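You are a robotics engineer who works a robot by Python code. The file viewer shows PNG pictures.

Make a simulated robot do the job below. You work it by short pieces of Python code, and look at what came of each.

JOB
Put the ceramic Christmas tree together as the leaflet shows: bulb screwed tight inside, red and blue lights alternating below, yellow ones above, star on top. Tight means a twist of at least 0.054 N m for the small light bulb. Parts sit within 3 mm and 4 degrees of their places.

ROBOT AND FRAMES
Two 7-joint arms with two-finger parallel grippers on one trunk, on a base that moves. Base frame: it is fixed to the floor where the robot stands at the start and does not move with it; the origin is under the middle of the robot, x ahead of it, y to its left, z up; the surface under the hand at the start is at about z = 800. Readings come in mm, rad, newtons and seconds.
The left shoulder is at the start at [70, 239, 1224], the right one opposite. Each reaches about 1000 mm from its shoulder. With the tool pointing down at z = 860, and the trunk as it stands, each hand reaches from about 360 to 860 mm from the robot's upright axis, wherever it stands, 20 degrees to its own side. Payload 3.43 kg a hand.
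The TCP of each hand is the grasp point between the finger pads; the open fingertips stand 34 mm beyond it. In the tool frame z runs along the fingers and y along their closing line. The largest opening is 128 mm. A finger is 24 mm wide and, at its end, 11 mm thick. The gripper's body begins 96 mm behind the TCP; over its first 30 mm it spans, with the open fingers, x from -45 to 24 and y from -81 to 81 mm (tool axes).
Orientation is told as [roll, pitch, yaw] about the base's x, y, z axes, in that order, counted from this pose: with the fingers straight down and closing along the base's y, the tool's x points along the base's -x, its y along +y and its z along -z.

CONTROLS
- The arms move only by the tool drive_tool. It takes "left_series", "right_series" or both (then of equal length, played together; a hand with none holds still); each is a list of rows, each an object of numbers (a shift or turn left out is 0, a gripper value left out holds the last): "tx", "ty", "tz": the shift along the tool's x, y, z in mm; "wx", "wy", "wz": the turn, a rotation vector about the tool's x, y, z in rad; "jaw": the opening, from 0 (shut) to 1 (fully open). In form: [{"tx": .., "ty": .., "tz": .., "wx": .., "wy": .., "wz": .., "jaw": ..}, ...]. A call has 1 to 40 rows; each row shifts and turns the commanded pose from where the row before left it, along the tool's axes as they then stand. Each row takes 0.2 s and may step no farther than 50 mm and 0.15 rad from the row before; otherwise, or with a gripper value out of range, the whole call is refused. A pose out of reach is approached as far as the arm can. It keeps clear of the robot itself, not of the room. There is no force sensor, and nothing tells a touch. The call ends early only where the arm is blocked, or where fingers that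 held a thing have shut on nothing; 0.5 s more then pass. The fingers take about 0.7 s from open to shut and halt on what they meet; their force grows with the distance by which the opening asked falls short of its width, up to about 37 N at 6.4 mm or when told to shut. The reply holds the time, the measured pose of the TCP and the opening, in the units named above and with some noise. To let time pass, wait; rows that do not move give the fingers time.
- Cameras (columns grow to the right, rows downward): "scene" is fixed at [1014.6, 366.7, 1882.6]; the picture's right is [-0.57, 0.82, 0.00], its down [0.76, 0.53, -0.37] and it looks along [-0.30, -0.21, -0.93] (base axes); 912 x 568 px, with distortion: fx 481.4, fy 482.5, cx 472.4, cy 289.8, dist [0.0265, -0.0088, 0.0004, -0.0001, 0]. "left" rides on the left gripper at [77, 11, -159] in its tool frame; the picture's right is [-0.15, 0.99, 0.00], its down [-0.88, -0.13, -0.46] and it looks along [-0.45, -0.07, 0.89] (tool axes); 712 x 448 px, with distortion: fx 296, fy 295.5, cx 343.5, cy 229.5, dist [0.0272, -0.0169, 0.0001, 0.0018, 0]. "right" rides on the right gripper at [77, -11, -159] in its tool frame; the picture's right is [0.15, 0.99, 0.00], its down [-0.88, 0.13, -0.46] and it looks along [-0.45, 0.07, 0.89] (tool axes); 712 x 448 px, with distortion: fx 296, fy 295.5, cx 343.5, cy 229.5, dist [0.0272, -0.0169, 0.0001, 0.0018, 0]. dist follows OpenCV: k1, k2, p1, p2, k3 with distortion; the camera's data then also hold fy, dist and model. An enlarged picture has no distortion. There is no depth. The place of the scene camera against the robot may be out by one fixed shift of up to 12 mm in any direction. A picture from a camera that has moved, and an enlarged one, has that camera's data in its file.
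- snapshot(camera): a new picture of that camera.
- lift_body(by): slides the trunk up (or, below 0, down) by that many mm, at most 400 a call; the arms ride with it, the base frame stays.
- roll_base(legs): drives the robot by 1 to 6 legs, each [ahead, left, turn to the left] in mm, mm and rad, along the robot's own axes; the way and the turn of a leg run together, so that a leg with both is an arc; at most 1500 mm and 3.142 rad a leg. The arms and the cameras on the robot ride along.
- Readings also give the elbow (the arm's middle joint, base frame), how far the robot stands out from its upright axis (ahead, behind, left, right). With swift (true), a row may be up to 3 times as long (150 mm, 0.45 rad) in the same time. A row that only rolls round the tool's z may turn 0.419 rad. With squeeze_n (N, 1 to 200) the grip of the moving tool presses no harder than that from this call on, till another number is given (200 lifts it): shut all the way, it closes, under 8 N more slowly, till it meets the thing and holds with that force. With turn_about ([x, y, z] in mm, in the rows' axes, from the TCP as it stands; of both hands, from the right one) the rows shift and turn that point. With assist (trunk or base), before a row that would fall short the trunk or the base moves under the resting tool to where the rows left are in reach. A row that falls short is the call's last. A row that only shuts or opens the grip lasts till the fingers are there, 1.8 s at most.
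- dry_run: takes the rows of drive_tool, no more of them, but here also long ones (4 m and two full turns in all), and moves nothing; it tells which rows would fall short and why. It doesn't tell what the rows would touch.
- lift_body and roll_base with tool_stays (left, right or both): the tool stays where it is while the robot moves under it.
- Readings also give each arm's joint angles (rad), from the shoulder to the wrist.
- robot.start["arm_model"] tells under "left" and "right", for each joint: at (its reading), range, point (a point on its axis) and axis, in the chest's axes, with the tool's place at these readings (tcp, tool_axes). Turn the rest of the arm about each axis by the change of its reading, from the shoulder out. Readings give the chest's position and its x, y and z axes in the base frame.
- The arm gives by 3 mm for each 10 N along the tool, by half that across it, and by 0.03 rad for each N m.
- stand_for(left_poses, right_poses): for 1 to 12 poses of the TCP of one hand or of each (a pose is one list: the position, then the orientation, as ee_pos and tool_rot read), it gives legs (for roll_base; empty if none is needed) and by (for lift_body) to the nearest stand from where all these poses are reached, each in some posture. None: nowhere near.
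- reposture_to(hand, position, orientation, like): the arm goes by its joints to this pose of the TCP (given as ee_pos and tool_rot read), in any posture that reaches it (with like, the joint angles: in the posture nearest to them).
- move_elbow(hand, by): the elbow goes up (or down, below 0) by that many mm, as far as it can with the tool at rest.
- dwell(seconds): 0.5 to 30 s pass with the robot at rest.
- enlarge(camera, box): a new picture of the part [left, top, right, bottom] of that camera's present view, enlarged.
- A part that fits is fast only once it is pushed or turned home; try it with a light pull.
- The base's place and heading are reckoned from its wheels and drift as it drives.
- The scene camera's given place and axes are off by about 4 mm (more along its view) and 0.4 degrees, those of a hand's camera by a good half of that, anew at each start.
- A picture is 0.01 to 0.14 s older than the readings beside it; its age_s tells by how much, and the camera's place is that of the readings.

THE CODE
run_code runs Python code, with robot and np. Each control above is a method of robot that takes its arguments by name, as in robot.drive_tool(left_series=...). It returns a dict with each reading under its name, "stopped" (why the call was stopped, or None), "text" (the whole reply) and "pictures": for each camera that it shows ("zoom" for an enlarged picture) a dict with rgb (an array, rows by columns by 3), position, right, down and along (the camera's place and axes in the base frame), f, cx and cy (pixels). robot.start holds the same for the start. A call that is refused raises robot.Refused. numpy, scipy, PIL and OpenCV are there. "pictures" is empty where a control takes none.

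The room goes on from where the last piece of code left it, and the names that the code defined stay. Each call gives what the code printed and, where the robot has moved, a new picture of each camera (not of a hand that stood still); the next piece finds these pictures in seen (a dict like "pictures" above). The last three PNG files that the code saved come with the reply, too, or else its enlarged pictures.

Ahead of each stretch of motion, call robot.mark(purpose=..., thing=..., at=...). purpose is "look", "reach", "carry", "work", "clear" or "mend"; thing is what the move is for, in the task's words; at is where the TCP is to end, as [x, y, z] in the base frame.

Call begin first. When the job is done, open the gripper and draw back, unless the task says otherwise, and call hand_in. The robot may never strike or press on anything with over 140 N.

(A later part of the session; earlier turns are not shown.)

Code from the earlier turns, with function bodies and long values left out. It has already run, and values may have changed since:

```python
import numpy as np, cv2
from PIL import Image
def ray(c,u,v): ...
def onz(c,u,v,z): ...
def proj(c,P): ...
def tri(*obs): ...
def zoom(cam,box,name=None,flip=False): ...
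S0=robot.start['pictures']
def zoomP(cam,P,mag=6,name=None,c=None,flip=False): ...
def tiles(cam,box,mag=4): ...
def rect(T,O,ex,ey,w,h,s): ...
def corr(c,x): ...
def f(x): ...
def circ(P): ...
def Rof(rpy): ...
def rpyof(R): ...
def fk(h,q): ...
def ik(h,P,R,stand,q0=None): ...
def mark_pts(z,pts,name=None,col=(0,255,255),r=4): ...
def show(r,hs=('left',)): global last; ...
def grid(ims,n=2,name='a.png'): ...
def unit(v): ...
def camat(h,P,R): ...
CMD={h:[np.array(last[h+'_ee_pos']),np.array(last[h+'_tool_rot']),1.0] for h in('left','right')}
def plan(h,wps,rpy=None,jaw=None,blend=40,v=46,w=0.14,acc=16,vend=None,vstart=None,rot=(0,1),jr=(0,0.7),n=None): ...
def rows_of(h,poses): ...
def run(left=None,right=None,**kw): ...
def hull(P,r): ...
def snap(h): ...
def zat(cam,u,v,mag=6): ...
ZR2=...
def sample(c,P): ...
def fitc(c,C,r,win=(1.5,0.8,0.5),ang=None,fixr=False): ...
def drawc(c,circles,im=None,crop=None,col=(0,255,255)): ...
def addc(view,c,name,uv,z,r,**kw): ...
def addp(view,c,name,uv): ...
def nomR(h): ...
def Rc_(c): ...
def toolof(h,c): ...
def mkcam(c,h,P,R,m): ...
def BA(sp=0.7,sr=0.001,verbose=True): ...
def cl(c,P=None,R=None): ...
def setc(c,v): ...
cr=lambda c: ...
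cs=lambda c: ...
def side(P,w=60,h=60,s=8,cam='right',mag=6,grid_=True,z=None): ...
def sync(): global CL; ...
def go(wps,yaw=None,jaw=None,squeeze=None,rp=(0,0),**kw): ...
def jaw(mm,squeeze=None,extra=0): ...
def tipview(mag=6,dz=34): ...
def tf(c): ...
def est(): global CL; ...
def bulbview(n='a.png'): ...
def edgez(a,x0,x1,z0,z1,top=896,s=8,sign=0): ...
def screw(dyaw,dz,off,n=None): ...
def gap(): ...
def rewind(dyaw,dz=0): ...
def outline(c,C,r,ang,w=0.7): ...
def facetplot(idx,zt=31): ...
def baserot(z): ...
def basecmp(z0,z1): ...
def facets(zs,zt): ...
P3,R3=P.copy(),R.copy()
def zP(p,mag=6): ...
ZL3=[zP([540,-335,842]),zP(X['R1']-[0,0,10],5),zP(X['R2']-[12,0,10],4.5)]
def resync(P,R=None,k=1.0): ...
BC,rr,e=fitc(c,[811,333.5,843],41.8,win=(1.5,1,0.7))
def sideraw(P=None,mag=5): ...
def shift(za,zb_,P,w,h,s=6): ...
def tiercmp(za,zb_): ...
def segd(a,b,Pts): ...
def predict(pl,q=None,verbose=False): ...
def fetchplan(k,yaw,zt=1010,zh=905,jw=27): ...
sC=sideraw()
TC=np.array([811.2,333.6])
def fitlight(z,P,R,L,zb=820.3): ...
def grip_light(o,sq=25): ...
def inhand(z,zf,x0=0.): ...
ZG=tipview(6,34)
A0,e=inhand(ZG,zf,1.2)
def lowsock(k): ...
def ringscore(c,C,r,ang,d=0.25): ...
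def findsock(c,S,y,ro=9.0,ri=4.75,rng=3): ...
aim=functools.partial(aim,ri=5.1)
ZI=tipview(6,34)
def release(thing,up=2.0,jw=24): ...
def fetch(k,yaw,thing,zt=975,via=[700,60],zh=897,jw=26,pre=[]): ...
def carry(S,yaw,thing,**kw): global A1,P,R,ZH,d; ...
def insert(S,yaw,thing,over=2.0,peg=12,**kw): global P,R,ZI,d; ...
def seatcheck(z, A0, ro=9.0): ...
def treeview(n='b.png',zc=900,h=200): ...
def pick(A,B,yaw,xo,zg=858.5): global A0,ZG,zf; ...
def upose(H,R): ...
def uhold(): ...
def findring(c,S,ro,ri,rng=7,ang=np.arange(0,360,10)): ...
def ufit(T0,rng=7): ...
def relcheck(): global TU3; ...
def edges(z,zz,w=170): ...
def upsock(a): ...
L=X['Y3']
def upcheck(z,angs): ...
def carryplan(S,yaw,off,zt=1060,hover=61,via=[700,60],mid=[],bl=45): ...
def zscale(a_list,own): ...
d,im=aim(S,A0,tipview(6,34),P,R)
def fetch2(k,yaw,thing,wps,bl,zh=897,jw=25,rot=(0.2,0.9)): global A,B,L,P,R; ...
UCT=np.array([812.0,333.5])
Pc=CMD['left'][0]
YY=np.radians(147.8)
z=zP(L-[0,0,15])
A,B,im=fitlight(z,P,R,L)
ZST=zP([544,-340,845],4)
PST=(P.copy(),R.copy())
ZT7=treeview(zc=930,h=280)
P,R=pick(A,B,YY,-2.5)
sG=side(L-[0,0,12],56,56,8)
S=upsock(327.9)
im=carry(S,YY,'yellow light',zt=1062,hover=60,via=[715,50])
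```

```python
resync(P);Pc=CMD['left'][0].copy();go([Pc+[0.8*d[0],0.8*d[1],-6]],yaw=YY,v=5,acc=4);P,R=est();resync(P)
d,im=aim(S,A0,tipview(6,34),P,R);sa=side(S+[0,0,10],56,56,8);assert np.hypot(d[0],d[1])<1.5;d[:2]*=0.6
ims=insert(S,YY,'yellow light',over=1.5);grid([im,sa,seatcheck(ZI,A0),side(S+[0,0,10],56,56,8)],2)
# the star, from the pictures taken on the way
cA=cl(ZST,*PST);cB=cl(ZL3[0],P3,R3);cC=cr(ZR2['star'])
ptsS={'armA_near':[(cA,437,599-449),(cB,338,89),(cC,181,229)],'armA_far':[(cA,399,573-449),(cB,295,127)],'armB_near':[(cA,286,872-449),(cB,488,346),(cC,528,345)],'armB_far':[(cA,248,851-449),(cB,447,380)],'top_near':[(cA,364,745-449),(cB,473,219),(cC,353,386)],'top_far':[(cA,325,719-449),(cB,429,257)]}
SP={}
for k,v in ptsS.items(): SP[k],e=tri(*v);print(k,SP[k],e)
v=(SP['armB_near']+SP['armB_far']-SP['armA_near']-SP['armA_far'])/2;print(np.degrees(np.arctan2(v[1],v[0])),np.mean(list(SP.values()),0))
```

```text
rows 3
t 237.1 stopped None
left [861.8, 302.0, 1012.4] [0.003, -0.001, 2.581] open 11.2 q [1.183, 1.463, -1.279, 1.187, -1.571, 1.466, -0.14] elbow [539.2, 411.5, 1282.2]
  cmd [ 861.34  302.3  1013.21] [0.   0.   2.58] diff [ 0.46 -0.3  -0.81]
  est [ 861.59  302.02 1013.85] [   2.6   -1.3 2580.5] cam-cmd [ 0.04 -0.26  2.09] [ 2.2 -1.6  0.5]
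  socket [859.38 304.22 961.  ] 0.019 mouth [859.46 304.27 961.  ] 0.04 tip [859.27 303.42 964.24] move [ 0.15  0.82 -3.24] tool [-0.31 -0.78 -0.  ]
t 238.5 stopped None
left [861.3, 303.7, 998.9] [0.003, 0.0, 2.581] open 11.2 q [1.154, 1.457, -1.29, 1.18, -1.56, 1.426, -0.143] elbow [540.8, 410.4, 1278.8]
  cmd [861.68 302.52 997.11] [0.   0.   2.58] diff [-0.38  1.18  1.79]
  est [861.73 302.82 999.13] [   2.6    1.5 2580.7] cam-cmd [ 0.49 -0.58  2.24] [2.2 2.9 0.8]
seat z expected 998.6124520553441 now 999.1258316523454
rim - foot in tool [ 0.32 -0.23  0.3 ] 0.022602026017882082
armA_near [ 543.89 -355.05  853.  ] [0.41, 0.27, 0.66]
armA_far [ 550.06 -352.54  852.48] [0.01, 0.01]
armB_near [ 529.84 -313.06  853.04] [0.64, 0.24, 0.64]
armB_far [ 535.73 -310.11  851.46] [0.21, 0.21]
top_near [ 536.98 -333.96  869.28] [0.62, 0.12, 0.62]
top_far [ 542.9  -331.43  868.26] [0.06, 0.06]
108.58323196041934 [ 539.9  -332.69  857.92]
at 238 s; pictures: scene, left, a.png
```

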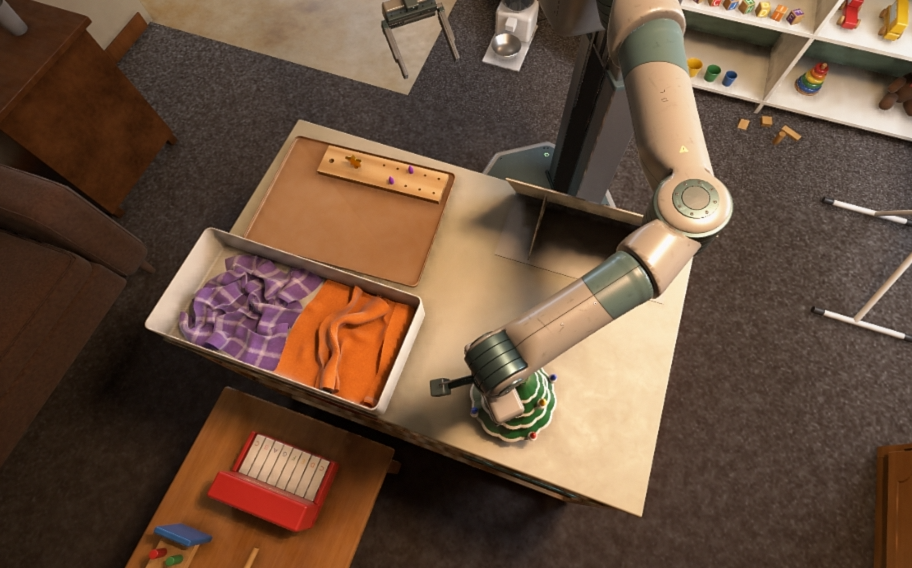

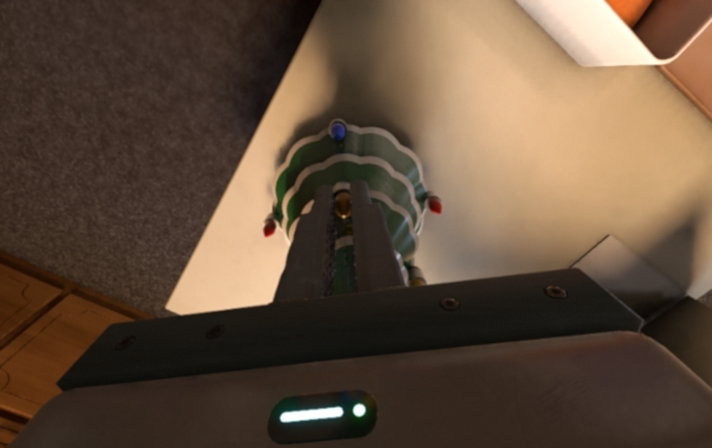

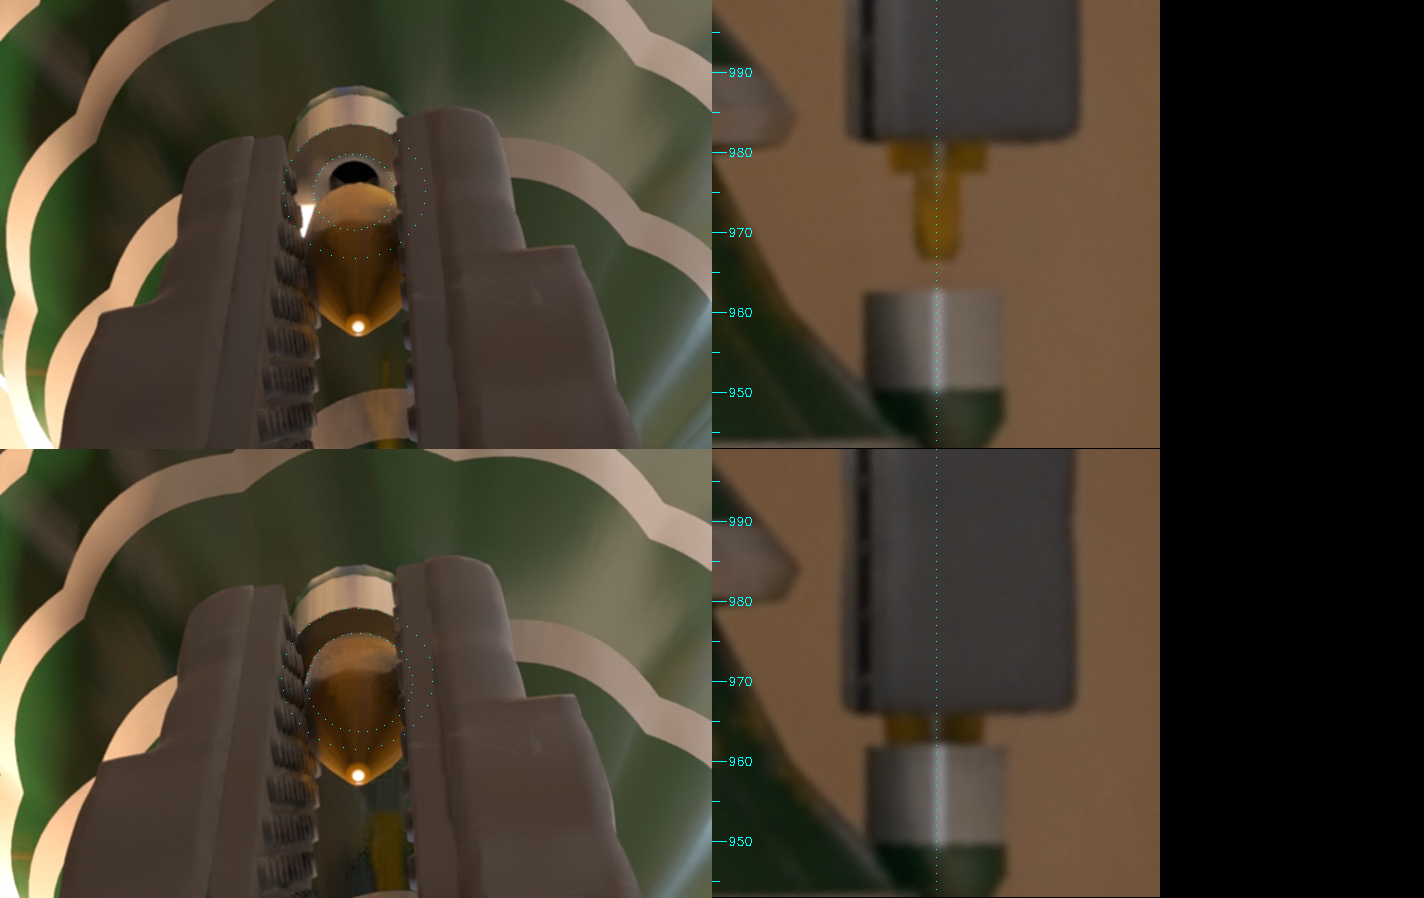

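```python
release('yellow light',up=1.5);Pc=CMD['left'][0];YS=np.radians(108.6);SC_=np.array([539.8,-332.9,845])
pl=plan('left',[[Pc[0],Pc[1],1062],[SC_[0],SC_[1],1005],[SC_[0],SC_[1],920]],[0,0,YS],blend=[24,60],rot=(0.15,0.9),vstart=(10,14))
q,m=predict(pl+[(np.r_[SC_[:2],872],pl[-1][1],None)]);t=robot.dry_run(left_series=rows_of('left',pl))['text'];print(len(pl),t);assert t.startswith('every') and m>100
robot.mark(purpose='reach',thing='star',at=[SC_[0],SC_[1],872]);run(left=pl);P,R=est();resync(P)
z=zP(SC_,5);ZS_h=z;u_=np.array([np.cos(YS),np.sin(YS),0]);n_=np.array([-u_[1],u_[0],0])
def starpts(C): return [np.r_[C[:2],zz]+a*u_+b*n_ for a,zz in((0,869.2),(22.2,853),(-22.2,853)) for b in(-3.4,3.4)]
im=mark_pts(cl(z,P,R),starpts(SC_));print(proj(cl(z,P,R),np.array(starpts(SC_))))
Image.fromarray(cv2.resize(drawc(cl(z,P,R),[(np.r_[SC_[:2],820.5],6)],im),None,fx=2,fy=2,interpolation=cv2.INTER_CUBIC)).save('a.png')
ZT8=treeview(zc=930,h=280);upcheck(ZT8,(327.5,87.5,207.5))
```

```text
t 239.3 stopped None
left [860.9, 302.1, 997.2] [0.003, -0.001, 2.581] open 24.6 q [1.154, 1.457, -1.29, 1.18, -1.559, 1.426, -0.141] elbow [538.1, 408.5, 1280.4]
  cmd [861.68 302.52 998.61] [0.   0.   2.58] diff [-0.78 -0.42 -1.41]
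  est [860.23 302.69 997.27] [   3.2   -0.4 2580.1] cam-cmd [-2.11  0.77 -1.27] [ 3.3  0.2 -0.3]
predicted end [ 1.16  0.4  -1.46  1.5  -1.94  1.49  0.54] elbow [ 583.    0. 1146.] least axis distance to leaflet 129
22 every row is in reach
t 244.9 stopped None
left [541.6, -334.7, 919.5] [0.004, 0.003, 1.899] open 24.6 q [1.253, 0.426, -1.482, 1.569, -1.862, 1.522, 0.595] elbow [600.2, -1.9, 1180.7]
  cmd [ 539.8 -332.9  920. ] [0.  0.  1.9] diff [ 1.8 -1.8 -0.5]
  est [ 541.41 -334.44  921.04] [   2.4    0.9 1897.6] cam-cmd [ 1.41 -1.29  2.58] [ 0.8 -1.2  0.8]
[[334.78 277.49]
 [379.25 271.04]
 [356.17 367.53]
 [396.3  361.89]
 [313.24 106.62]
 [356.8   99.95]]
top (array([ 811.49,  332.49, 1042.  ]), np.float64(12.05183995585167), 0.018401557447132788) sockets [array([-0.65, -0.87,  0.  ]), array([-0.86, -1.08,  0.  ]), array([-0.66, -1.18,  0.  ])]
at 245 s; pictures: scene, left, a.png, b.png
```

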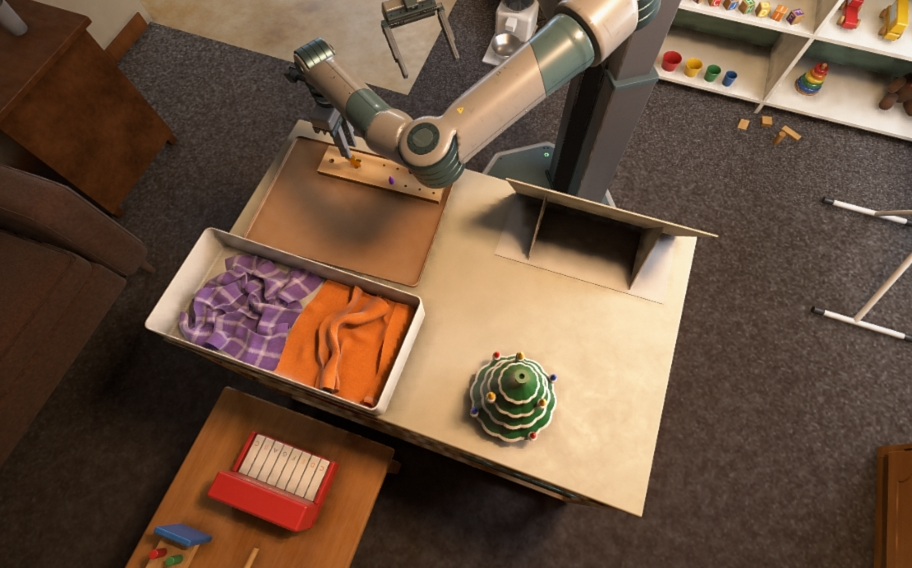

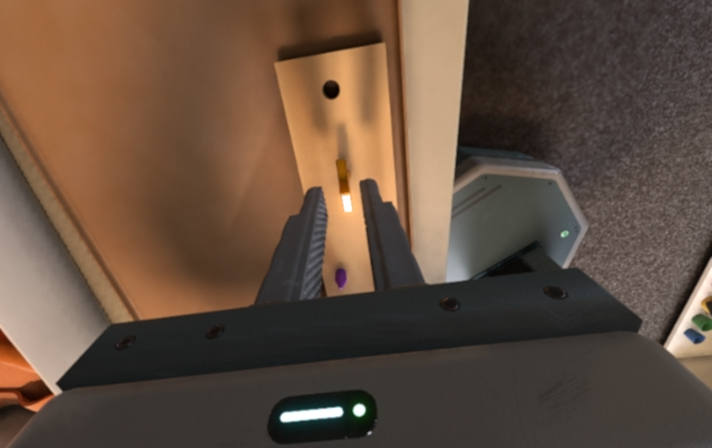

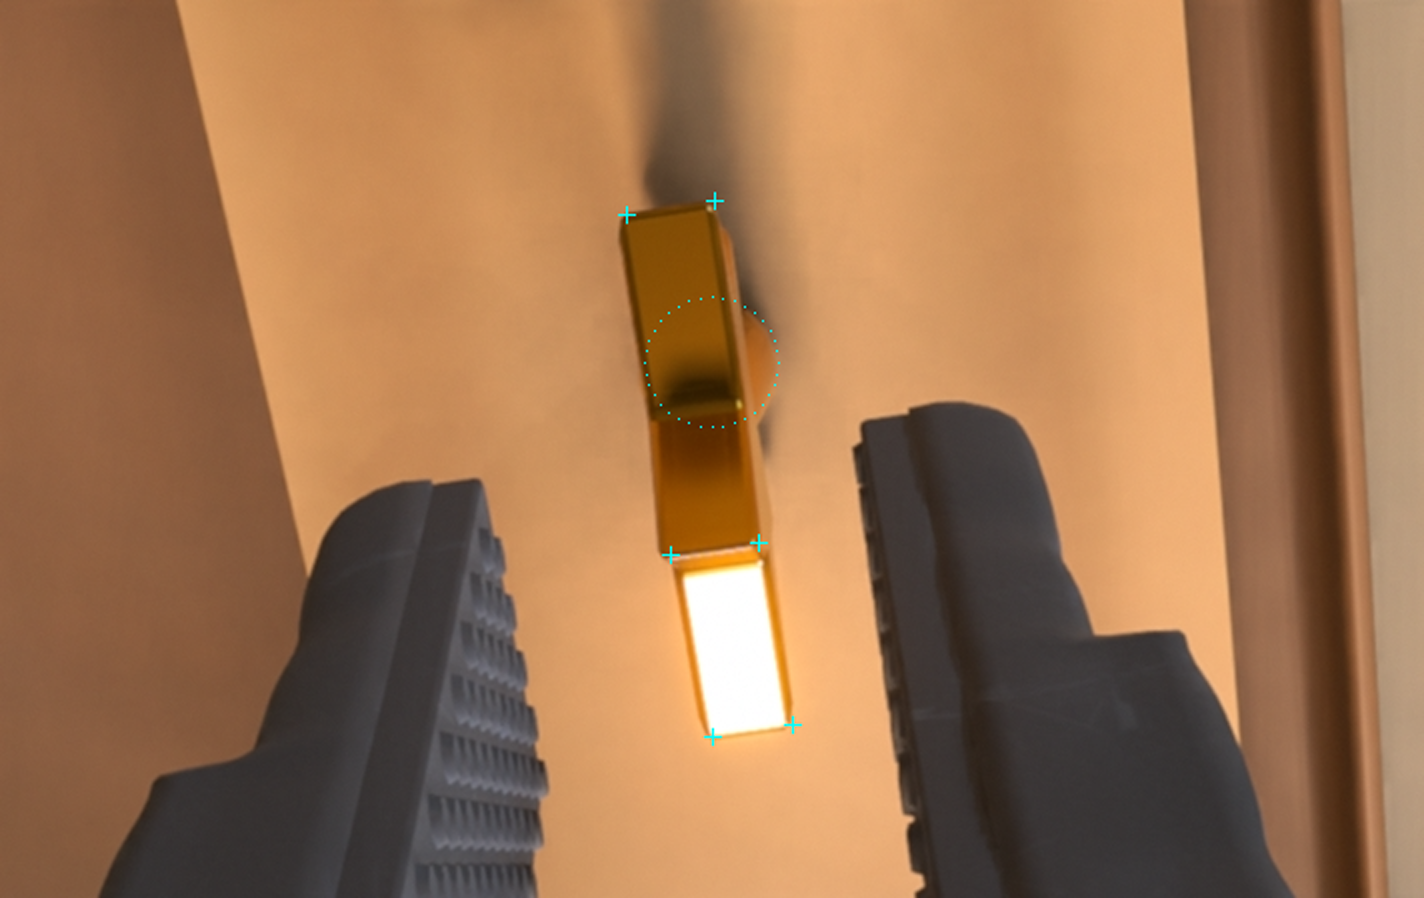

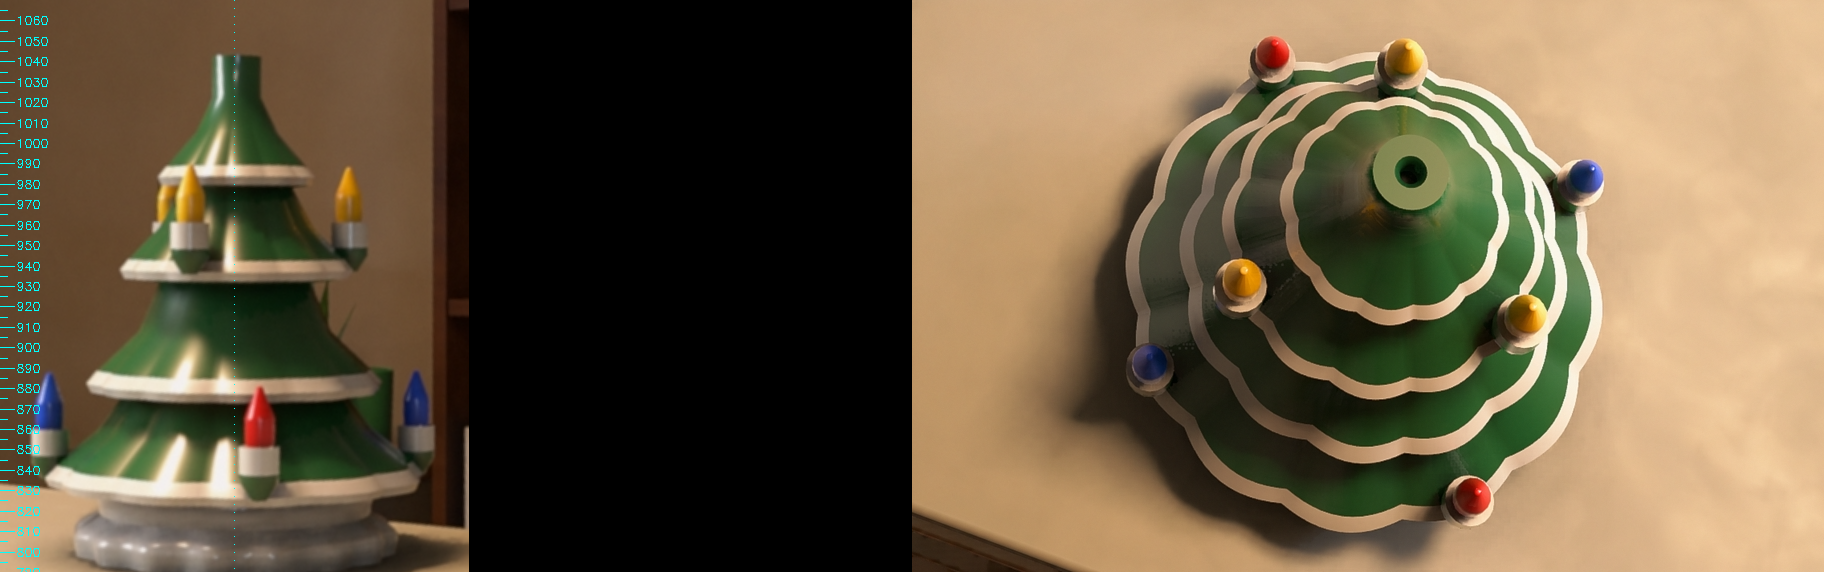

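```python
g=np.r_[SC_[:2]+[0.15,0.05],872.8];pl=plan('left',[[g[0],g[1],905],g],[0,0,YS],jaw=20,v=18,acc=9,blend=8)
run(left=pl+[(g,pl[-1][1],0.0)],squeeze_n=15);P,R=est();resync(P)
assert 5<last['left_opening']<9
def starview(z,C):
    c=tf(z);pts=[C+[a,b,-h] for a,h in((0,48.9),(22.2,32.7),(-22.2,32.7)) for b in(-3.5,3.5)];return mark_pts(c,pts)
A0=R.T@(np.r_[SC_[:2]+[0.15,0.05],820.3]-P);A0[1]=0;print(A0);ZG=tipview(5,30);sG=side(SC_,70,70,6.4)
YF=np.radians(177.6);S=np.r_[UCT+[0,-0.1],1042.0];tg=S+[0,0,A0[2]+32]-Rof([0,0,YF])@np.r_[A0[:2],0];Pc=CMD['left'][0]
pl=plan('left',[[Pc[0],Pc[1],1000],[770,230,1155],[tg[0],tg[1],1155],tg],[0,0,YF],blend=[85,50,24],rot=(0.08,0.85),vstart=(15,10),vend=(15,15))
q,m=predict(pl);t=robot.dry_run(left_series=rows_of('left',pl))['text'];print(len(pl),t);assert t.startswith('every') and m>100
robot.mark(purpose='carry',thing='star',at=list(S+[0,0,A0[2]]));run(left=pl);P,R=est()
ZH=tipview(5,30);ZH2=tipview(6,70)
grid([starview(ZG,A0),sG,drawc(cl(ZH,P,R),[(S,12),(S,5.1)],starview(ZH,A0)),side(S+[0,0,22],70,70,6.4)],2)
```

```text
t 247.1 stopped None
left [540.2, -332.4, 873.7] [-0.003, 0.0, 1.896] open 7.5 q [1.194, 0.415, -1.51, 1.524, -1.916, 1.461, 0.576] elbow [591.6, 3.7, 1157.6]
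  cmd [ 539.95 -332.85  872.8 ] [0.  0.  1.9] diff [0.25 0.45 0.9 ]
  est [ 539.87 -331.97  874.33] [  -1.5   -0.4 1897. ] cam-cmd [-0.4   1.32  2.16] [-0.1 -0.7  2.5]
[ 0.88  0.   54.03]
predicted end [ 1.42  1.6  -1.26  1.36 -1.6   1.73  0.42] elbow [ 499.  452. 1311.] least axis distance to leaflet 141
23 every row is in reach
t 253.1 stopped None
left [811.1, 334.5, 1125.7] [0.004, -0.002, 3.106] open 7.5 q [1.339, 1.621, -1.194, 1.384, -1.585, 1.71, 0.431] elbow [494.3, 459.5, 1312.9]
  cmd [ 811.12  333.44 1128.03] [0.  0.  3.1] diff [-0.02  1.06 -2.33]
  est [ 810.63  333.92 1126.28] [   3.    -1.5 3105.8] cam-cmd [-0.95 -0.09 -1.17] [ 2.1 -1.   5.8]
at 253 s; pictures: scene, left, a.png
```

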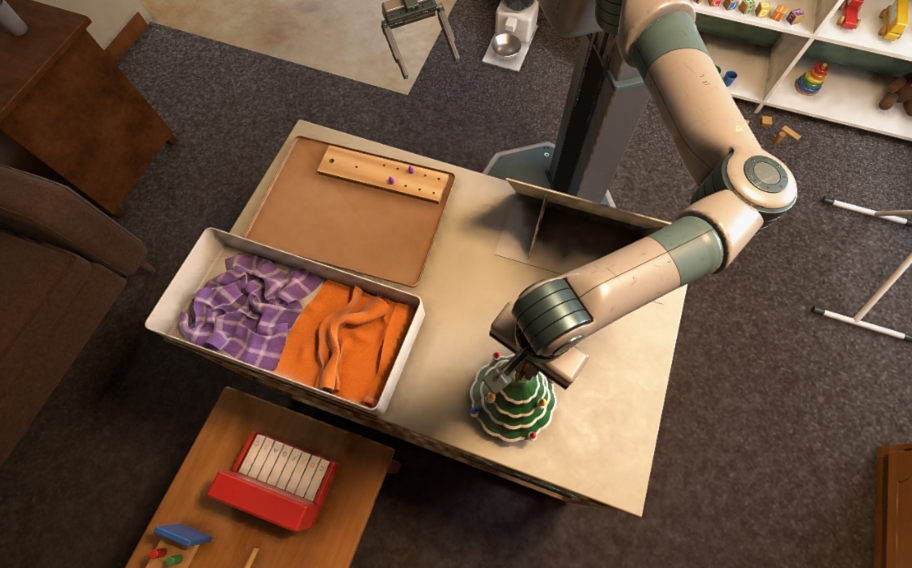

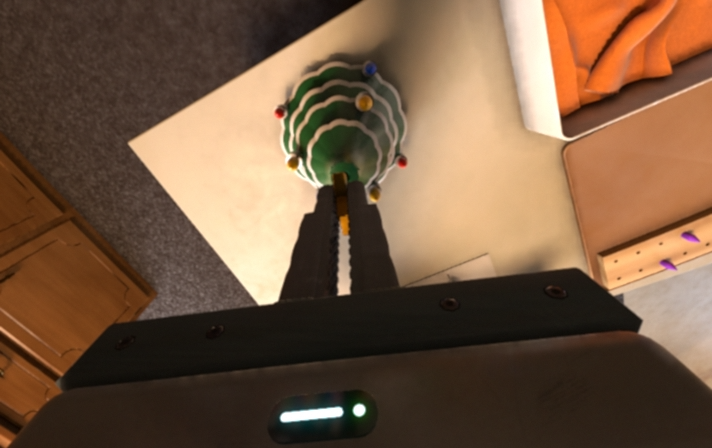

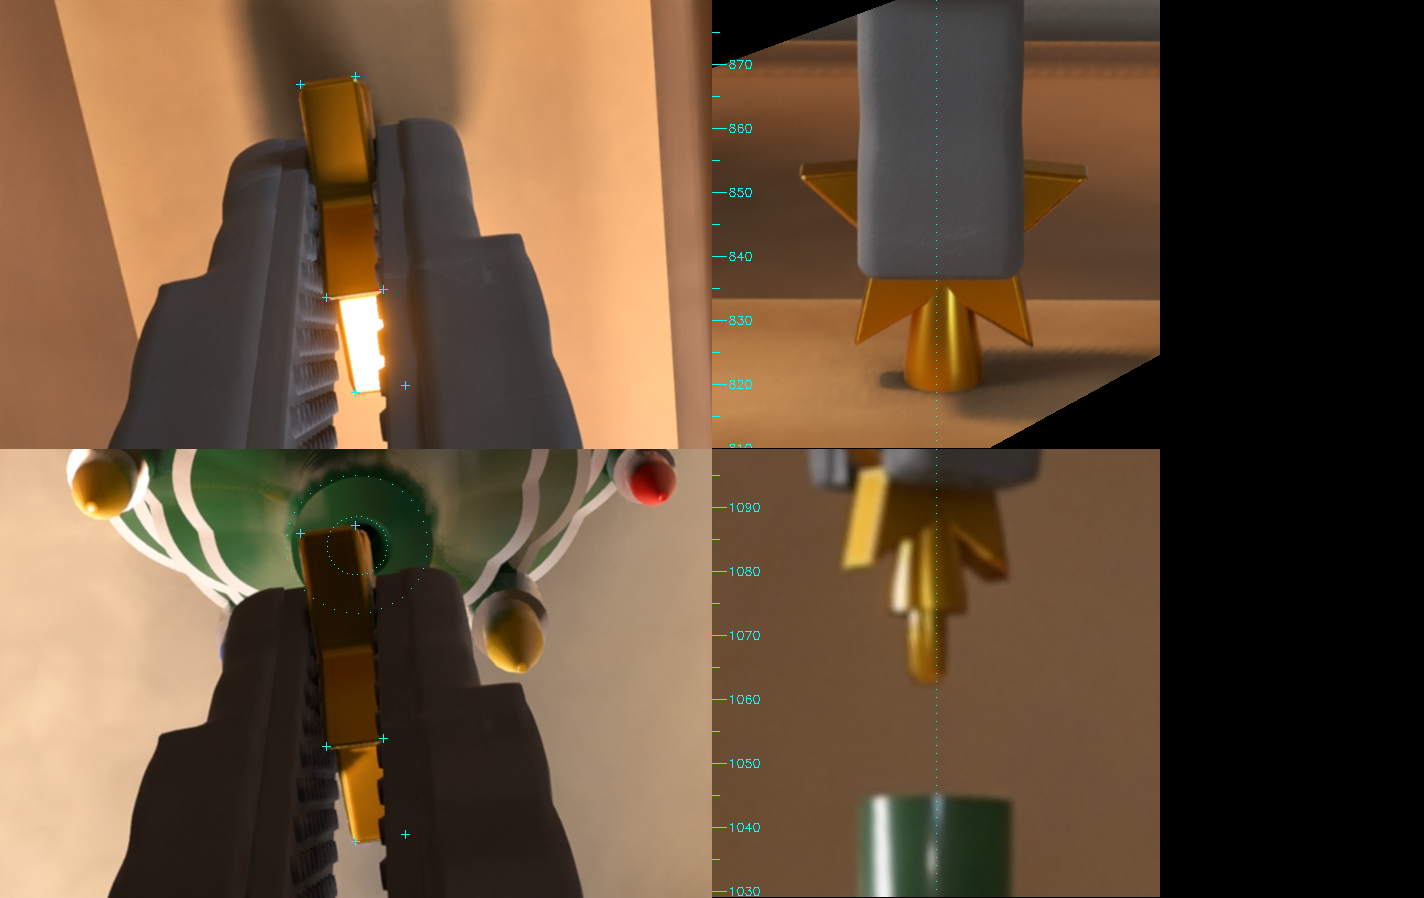

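```python
def aimtop():
    z=tipview(6,65);c=cl(z,P,R);y=np.degrees(YF)+180
    G=np.array([[a,b,0] for a in np.arange(-2.5,2.51,0.12) for b in np.arange(-2.5,2.51,0.12)])+S
    ao=y+np.r_[np.arange(-95,-25,3),np.arange(60,100,3)];ai=y+np.arange(-120,-45,4)
    C=G[(ringscore(c,G,12,ao)+0.5*ringscore(c,G,5.1,ai)).argmax()];C,_,e=fitc(c,C,12,win=(0.5,0.4),ang=ao,fixr=True)
    d=C-(P+R@(A0+[0,0,12]));print('top',C,e,'move',d,'side',d[:2]@[0.777,-0.63]);return d,drawc(c,[(C,12),(C,5.1)])
d,im0=aimtop();assert abs(d[:2]@[0.777,-0.63]-1.25)<0.8 and np.hypot(d[0],d[1])<2.5
resync(P);Pc=CMD['left'][0].copy();go([Pc+[0.8*d[0],0.8*d[1],-15]],yaw=YF,v=7,acc=4);P,R=est();resync(P)
d,im=aimtop();grid([im0,im,side(S+[0,0,10],45,45,10)],2)
```

```text
top [ 811.67  332.6  1042.  ] 0.01812583057677486 move [  0.26  -1.1  -18.25] side 0.8946456783174156
rows 4
t 254.3 stopped None
left [812.2, 333.0, 1110.2] [0.002, -0.002, 3.106] open 7.5 q [1.314, 1.623, -1.213, 1.391, -1.574, 1.67, 0.435] elbow [494.2, 456.7, 1311.7]
  cmd [ 810.84  333.04 1111.28] [0.  0.  3.1] diff [ 1.36 -0.04 -1.08]
  est [ 811.88  332.74 1110.88] [   2.6   -1.6 3105.1] cam-cmd [ 0.71 -0.56  0.28] [ 3.1 -1.2  4.4]
top [ 813.22  333.01 1042.  ] 0.03317393101634477 move [ 0.57  0.46 -2.85] side 0.15296834035505608
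at 254 s; pictures: scene, left, a.png
```

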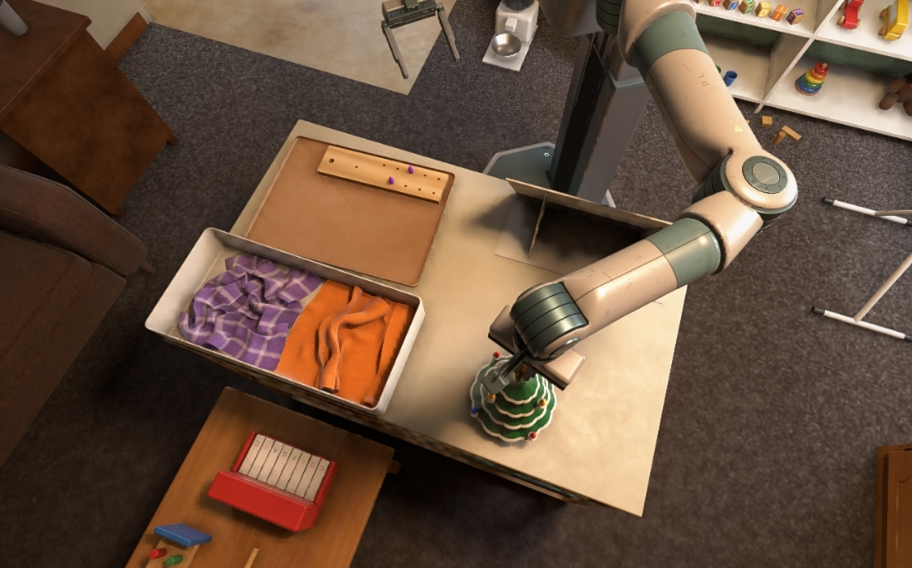

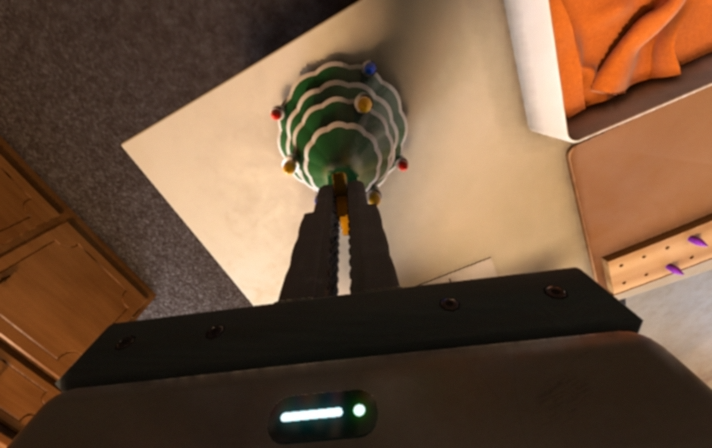

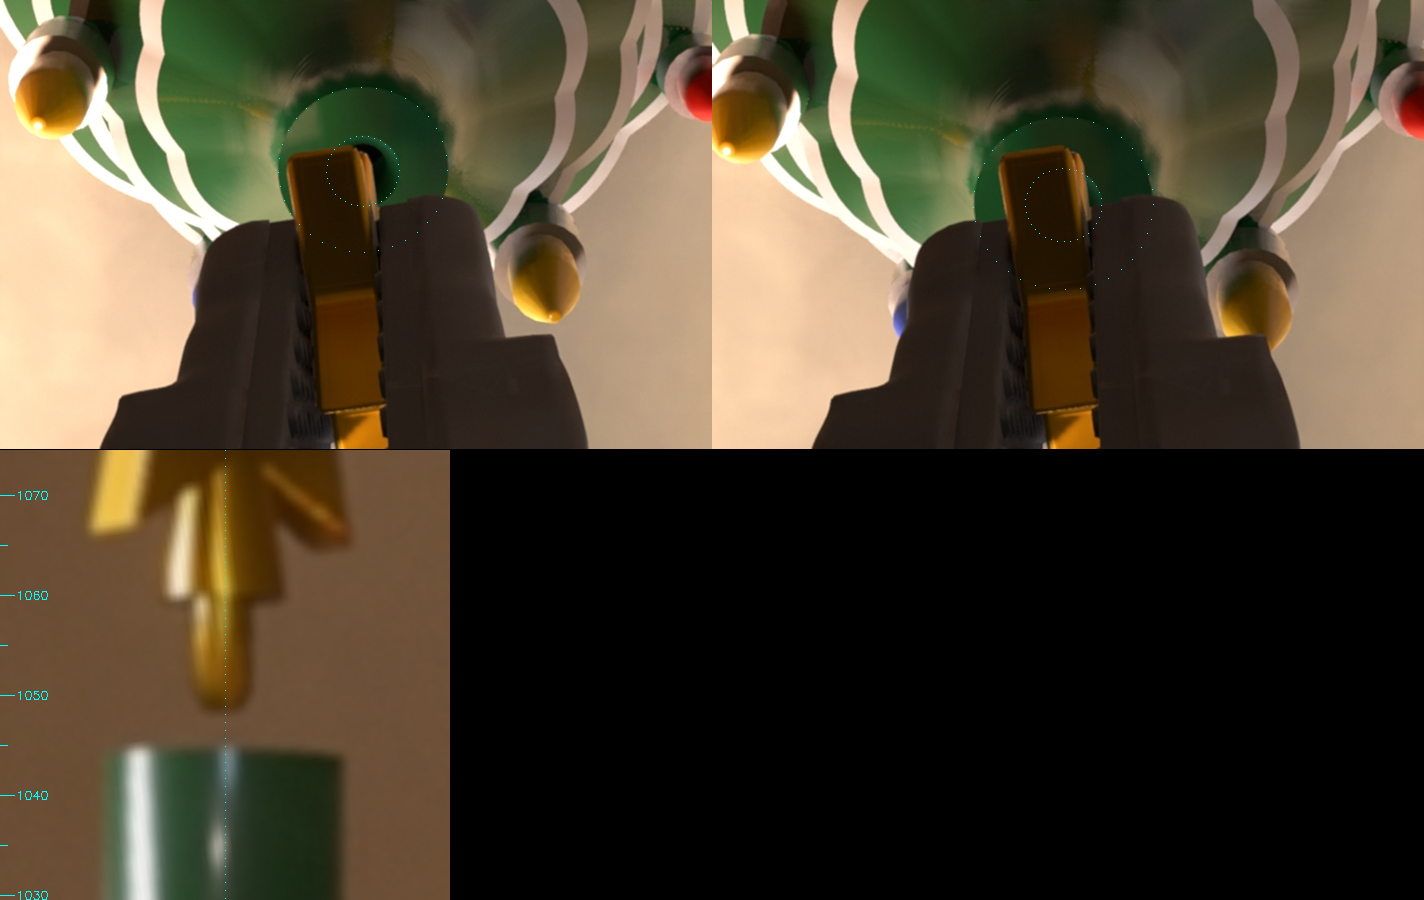

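```python
Pc=CMD['left'][0].copy();dv=np.array([0.25,0.45,0])
run(left=plan('left',[Pc+dv+[0,0,-2],Pc+dv+[0,0,-17.7]],[0,0,YF],v=5,acc=2.5,blend=1));P,R=est()
grid([starview(tipview(5,30),A0),side(S+[0,0,10],45,45,10)],2)
```

```text
t 255.7 stopped None
left [810.5, 334.5, 1094.8] [0.001, 0.001, 3.104] open 7.5 q [1.288, 1.628, -1.236, 1.395, -1.562, 1.62, 0.435] elbow [493.3, 457.4, 1311.9]
  cmd [ 812.13  333.19 1093.18] [0.  0.  3.1] diff [-1.63  1.31  1.62]
  est [ 810.48  334.18 1095.94] [   1.7    0.5 3103.6] cam-cmd [-1.68  0.67  3.9 ] [ 2.4 -0.1  3.5]
at 256 s; pictures: scene, left, a.png
```

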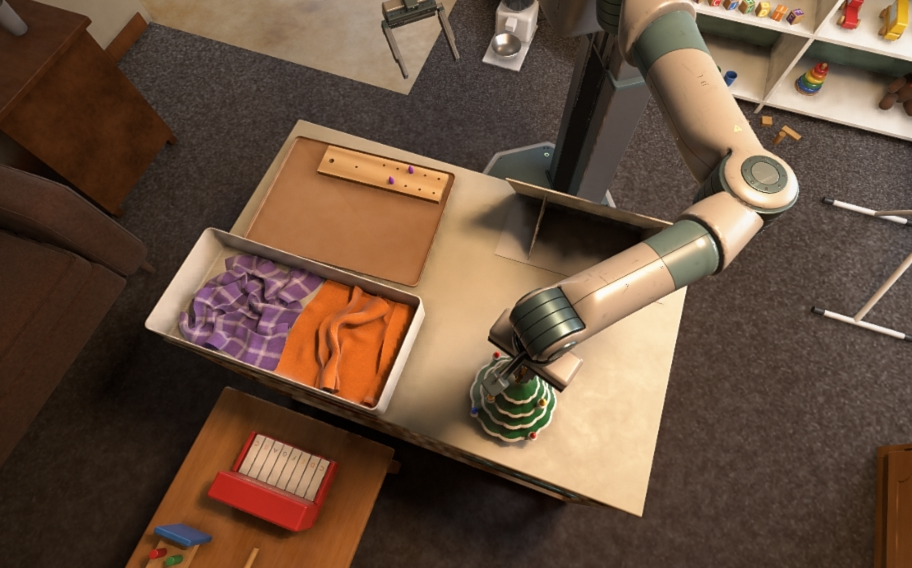

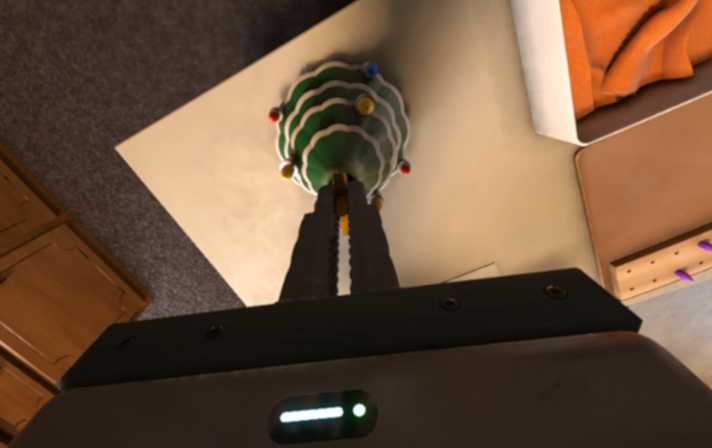

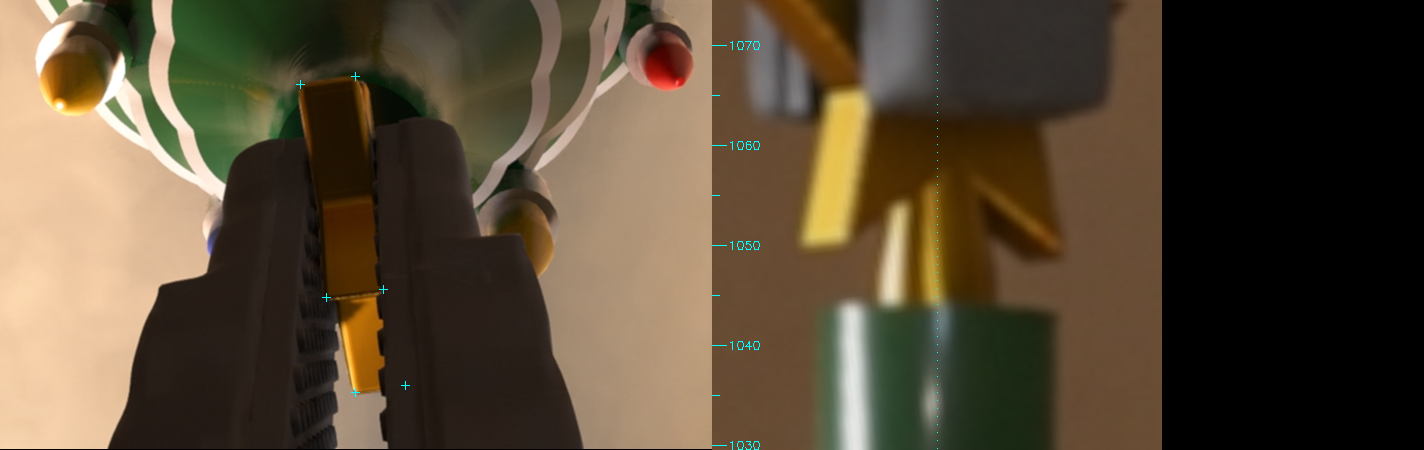

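```python
release('star',up=2.0,jw=36);Pc=CMD['left'][0]
pl=plan('left',[[Pc[0],Pc[1],1180],[680,130,1180]],[0,0,YF],jaw=128,blend=35,jr=(0.1,0.9),vstart=(10,14))
q,m=predict(pl);t=robot.dry_run(left_series=rows_of('left',pl))['text'];print(len(pl),t);assert t.startswith('every')
robot.mark(purpose='clear',thing='star',at=[680,130,1180]);run(left=pl);P,R=est()
ZT9=zat('scene',514,397,5.5);upcheck(ZT9,(327.5,87.5,207.5));c=cs(ZT9)
LS9=[fitc(c,lowsock(k),9,win=(1.5,0.8,0.5),fixr=True)[0] for k in range(4)];print('lower sockets',LS9,np.mean(LS9,0))
Image.fromarray(cv2.resize(ZT9['rgb'][:,170:750],None,fx=2,fy=2,interpolation=cv2.INTER_CUBIC)).save('b.png')
sF1=sideraw([*TC,880],5);sF2=sideraw([*TC,1010],6);tiercmp(sC,sF1)
Image.fromarray(np.vstack([side([*TC,1020],230,160,4,z=sF2),side([*TC,860],230,160,4,z=sF1)])).save('a.png')
```

```text
t 256.7 stopped None
left [812.0, 334.4, 1094.6] [0.003, -0.001, 3.104] open 35.7 q [1.288, 1.627, -1.234, 1.393, -1.564, 1.621, 0.435] elbow [494.4, 457.8, 1311.7]
  cmd [ 812.13  333.19 1095.18] [0.  0.  3.1] diff [-0.13  1.21 -0.58]
  est [ 811.86  333.58 1095.34] [   3.    -0.6 3104.2] cam-cmd [-0.41 -0.43  0.9 ] [ 3.1 -0.1  4.7]
predicted end [ 1.42  1.48 -1.09  1.96 -1.45  1.88  1.16] elbow [ 534.  416. 1309.] least axis distance to leaflet 241
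10 every row is in reach
t 259.2 stopped None
left [679.3, 129.2, 1179.9] [0.004, 0.001, 3.102] open 128.1 q [1.34, 1.494, -1.014, 1.986, -1.454, 1.869, 1.169] elbow [529.4, 420.1, 1308.4]
  cmd [ 680.  130. 1180.] [0.  0.  3.1] diff [-0.7 -0.8 -0.1]
  est [ 679.35  129.02 1180.6 ] [   4.2    1.5 3101.9] cam-cmd [-0.6  -1.16  1.3 ] [4.3 2.1 2.1]
top (array([ 814.  ,  332.05, 1042.  ]), np.float64(11.936110453064636), 0.07381723926767308) sockets [array([-0.68, -0.88,  0.  ]), array([-0.88, -1.08,  0.  ]), array([-0.7, -1.2,  0. ])]
lower sockets [array([859.16, 409.07, 861.  ]), array([734.88, 381.61, 861.  ]), array([762.29, 257.42, 861.  ]), array([886.6 , 284.88, 861.  ])] [810.73 333.25 861.  ]
tier [-0.28  0.24  0.94] base [0.2  0.09 0.99] room [ 0.24 -0.01  1.  ]
at 259 s; pictures: scene, left, b.png, a.png
```

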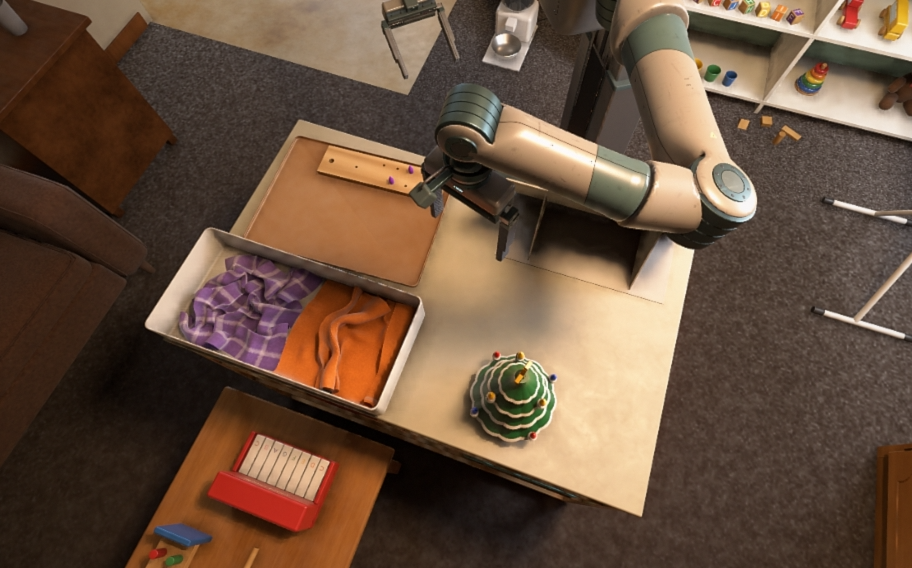

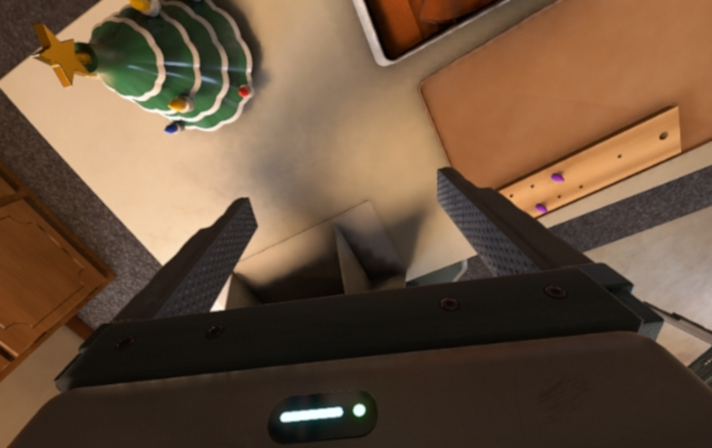

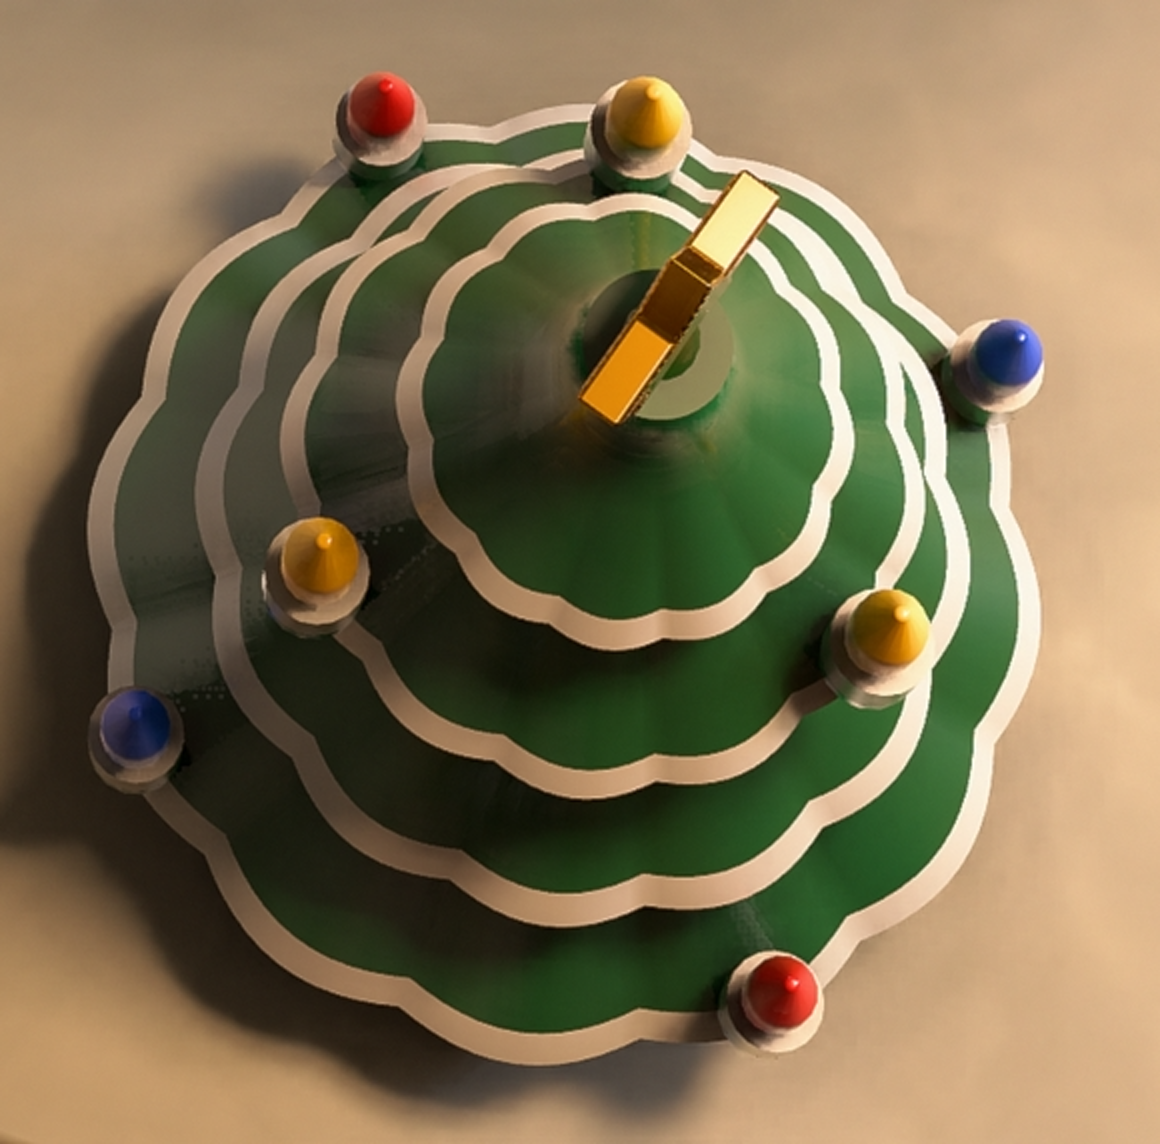

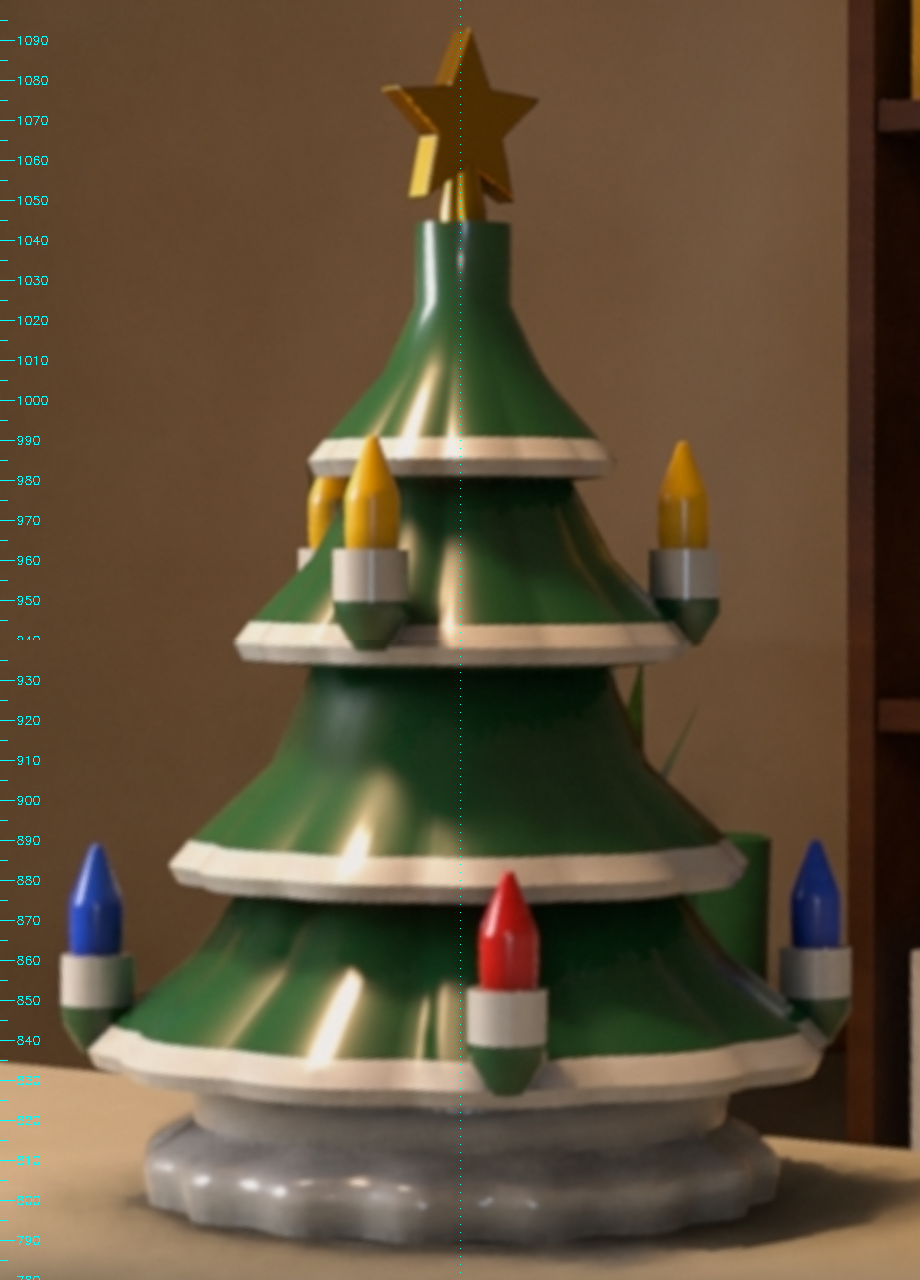

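```python
c=cs(ZT9)
US9=[fitc(c,upsock(a),9,win=(2,1,0.5),fixr=True)[0] for a in(327.5,87.5,207.5)]
for n,s,uv in [('red far',LS9[0],(792,982)),('blue left',LS9[1],(1022,337)),('red near',LS9[2],(386,86)),('blue right',LS9[3],(135,711)),('yellow',US9[0],(324,540)),('yellow',US9[1],(902,614)),('yellow',US9[2],(653,90))]:
    t=onz(c,(uv[0]-.5)/2+170,(uv[1]-.5)/2,s[2]+27);print(n,(t-s)[:2],'tilt at most',round(np.degrees(np.linalg.norm((t-s)[:2])/27),1))
uc=np.mean(US9,0);lc=np.mean(LS9,0);print('upper-lower',(uc-lc)[:2],'lower-base',(lc-BC)[:2])
a=onz(c,761.5/2+170,182.5/2,1074.7);b=onz(c,598/2+170,410.5/2,1074.7);t=onz(c,696/2+170,271/2,1091);print('star',((a+b)/2-uc)[:2],(t-uc)[:2],np.degrees(np.arctan2(*(a-b)[1::-1])))
now=snap('scene')['rgb'];grid([S0['scene']['rgb'],now],2)
```

```text
red far [-0.51 -0.39] tilt at most 1.4
blue left [0.   0.69] tilt at most 1.5
red near [ 0.45 -0.13] tilt at most 1.0
blue right [ 0.04 -0.29] tilt at most 0.6
yellow [-0.43  0.05] tilt at most 0.9
yellow [ 0.08 -0.35] tilt at most 0.8
yellow [ 0.43 -0.25] tilt at most 1.0
upper-lower [ 0.51 -0.8 ] lower-base [0.17 0.17]
star [-0.26  0.3 ] [-0.72  0.85] 177.88277021201046
at 259 s; pictures: a.png
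```

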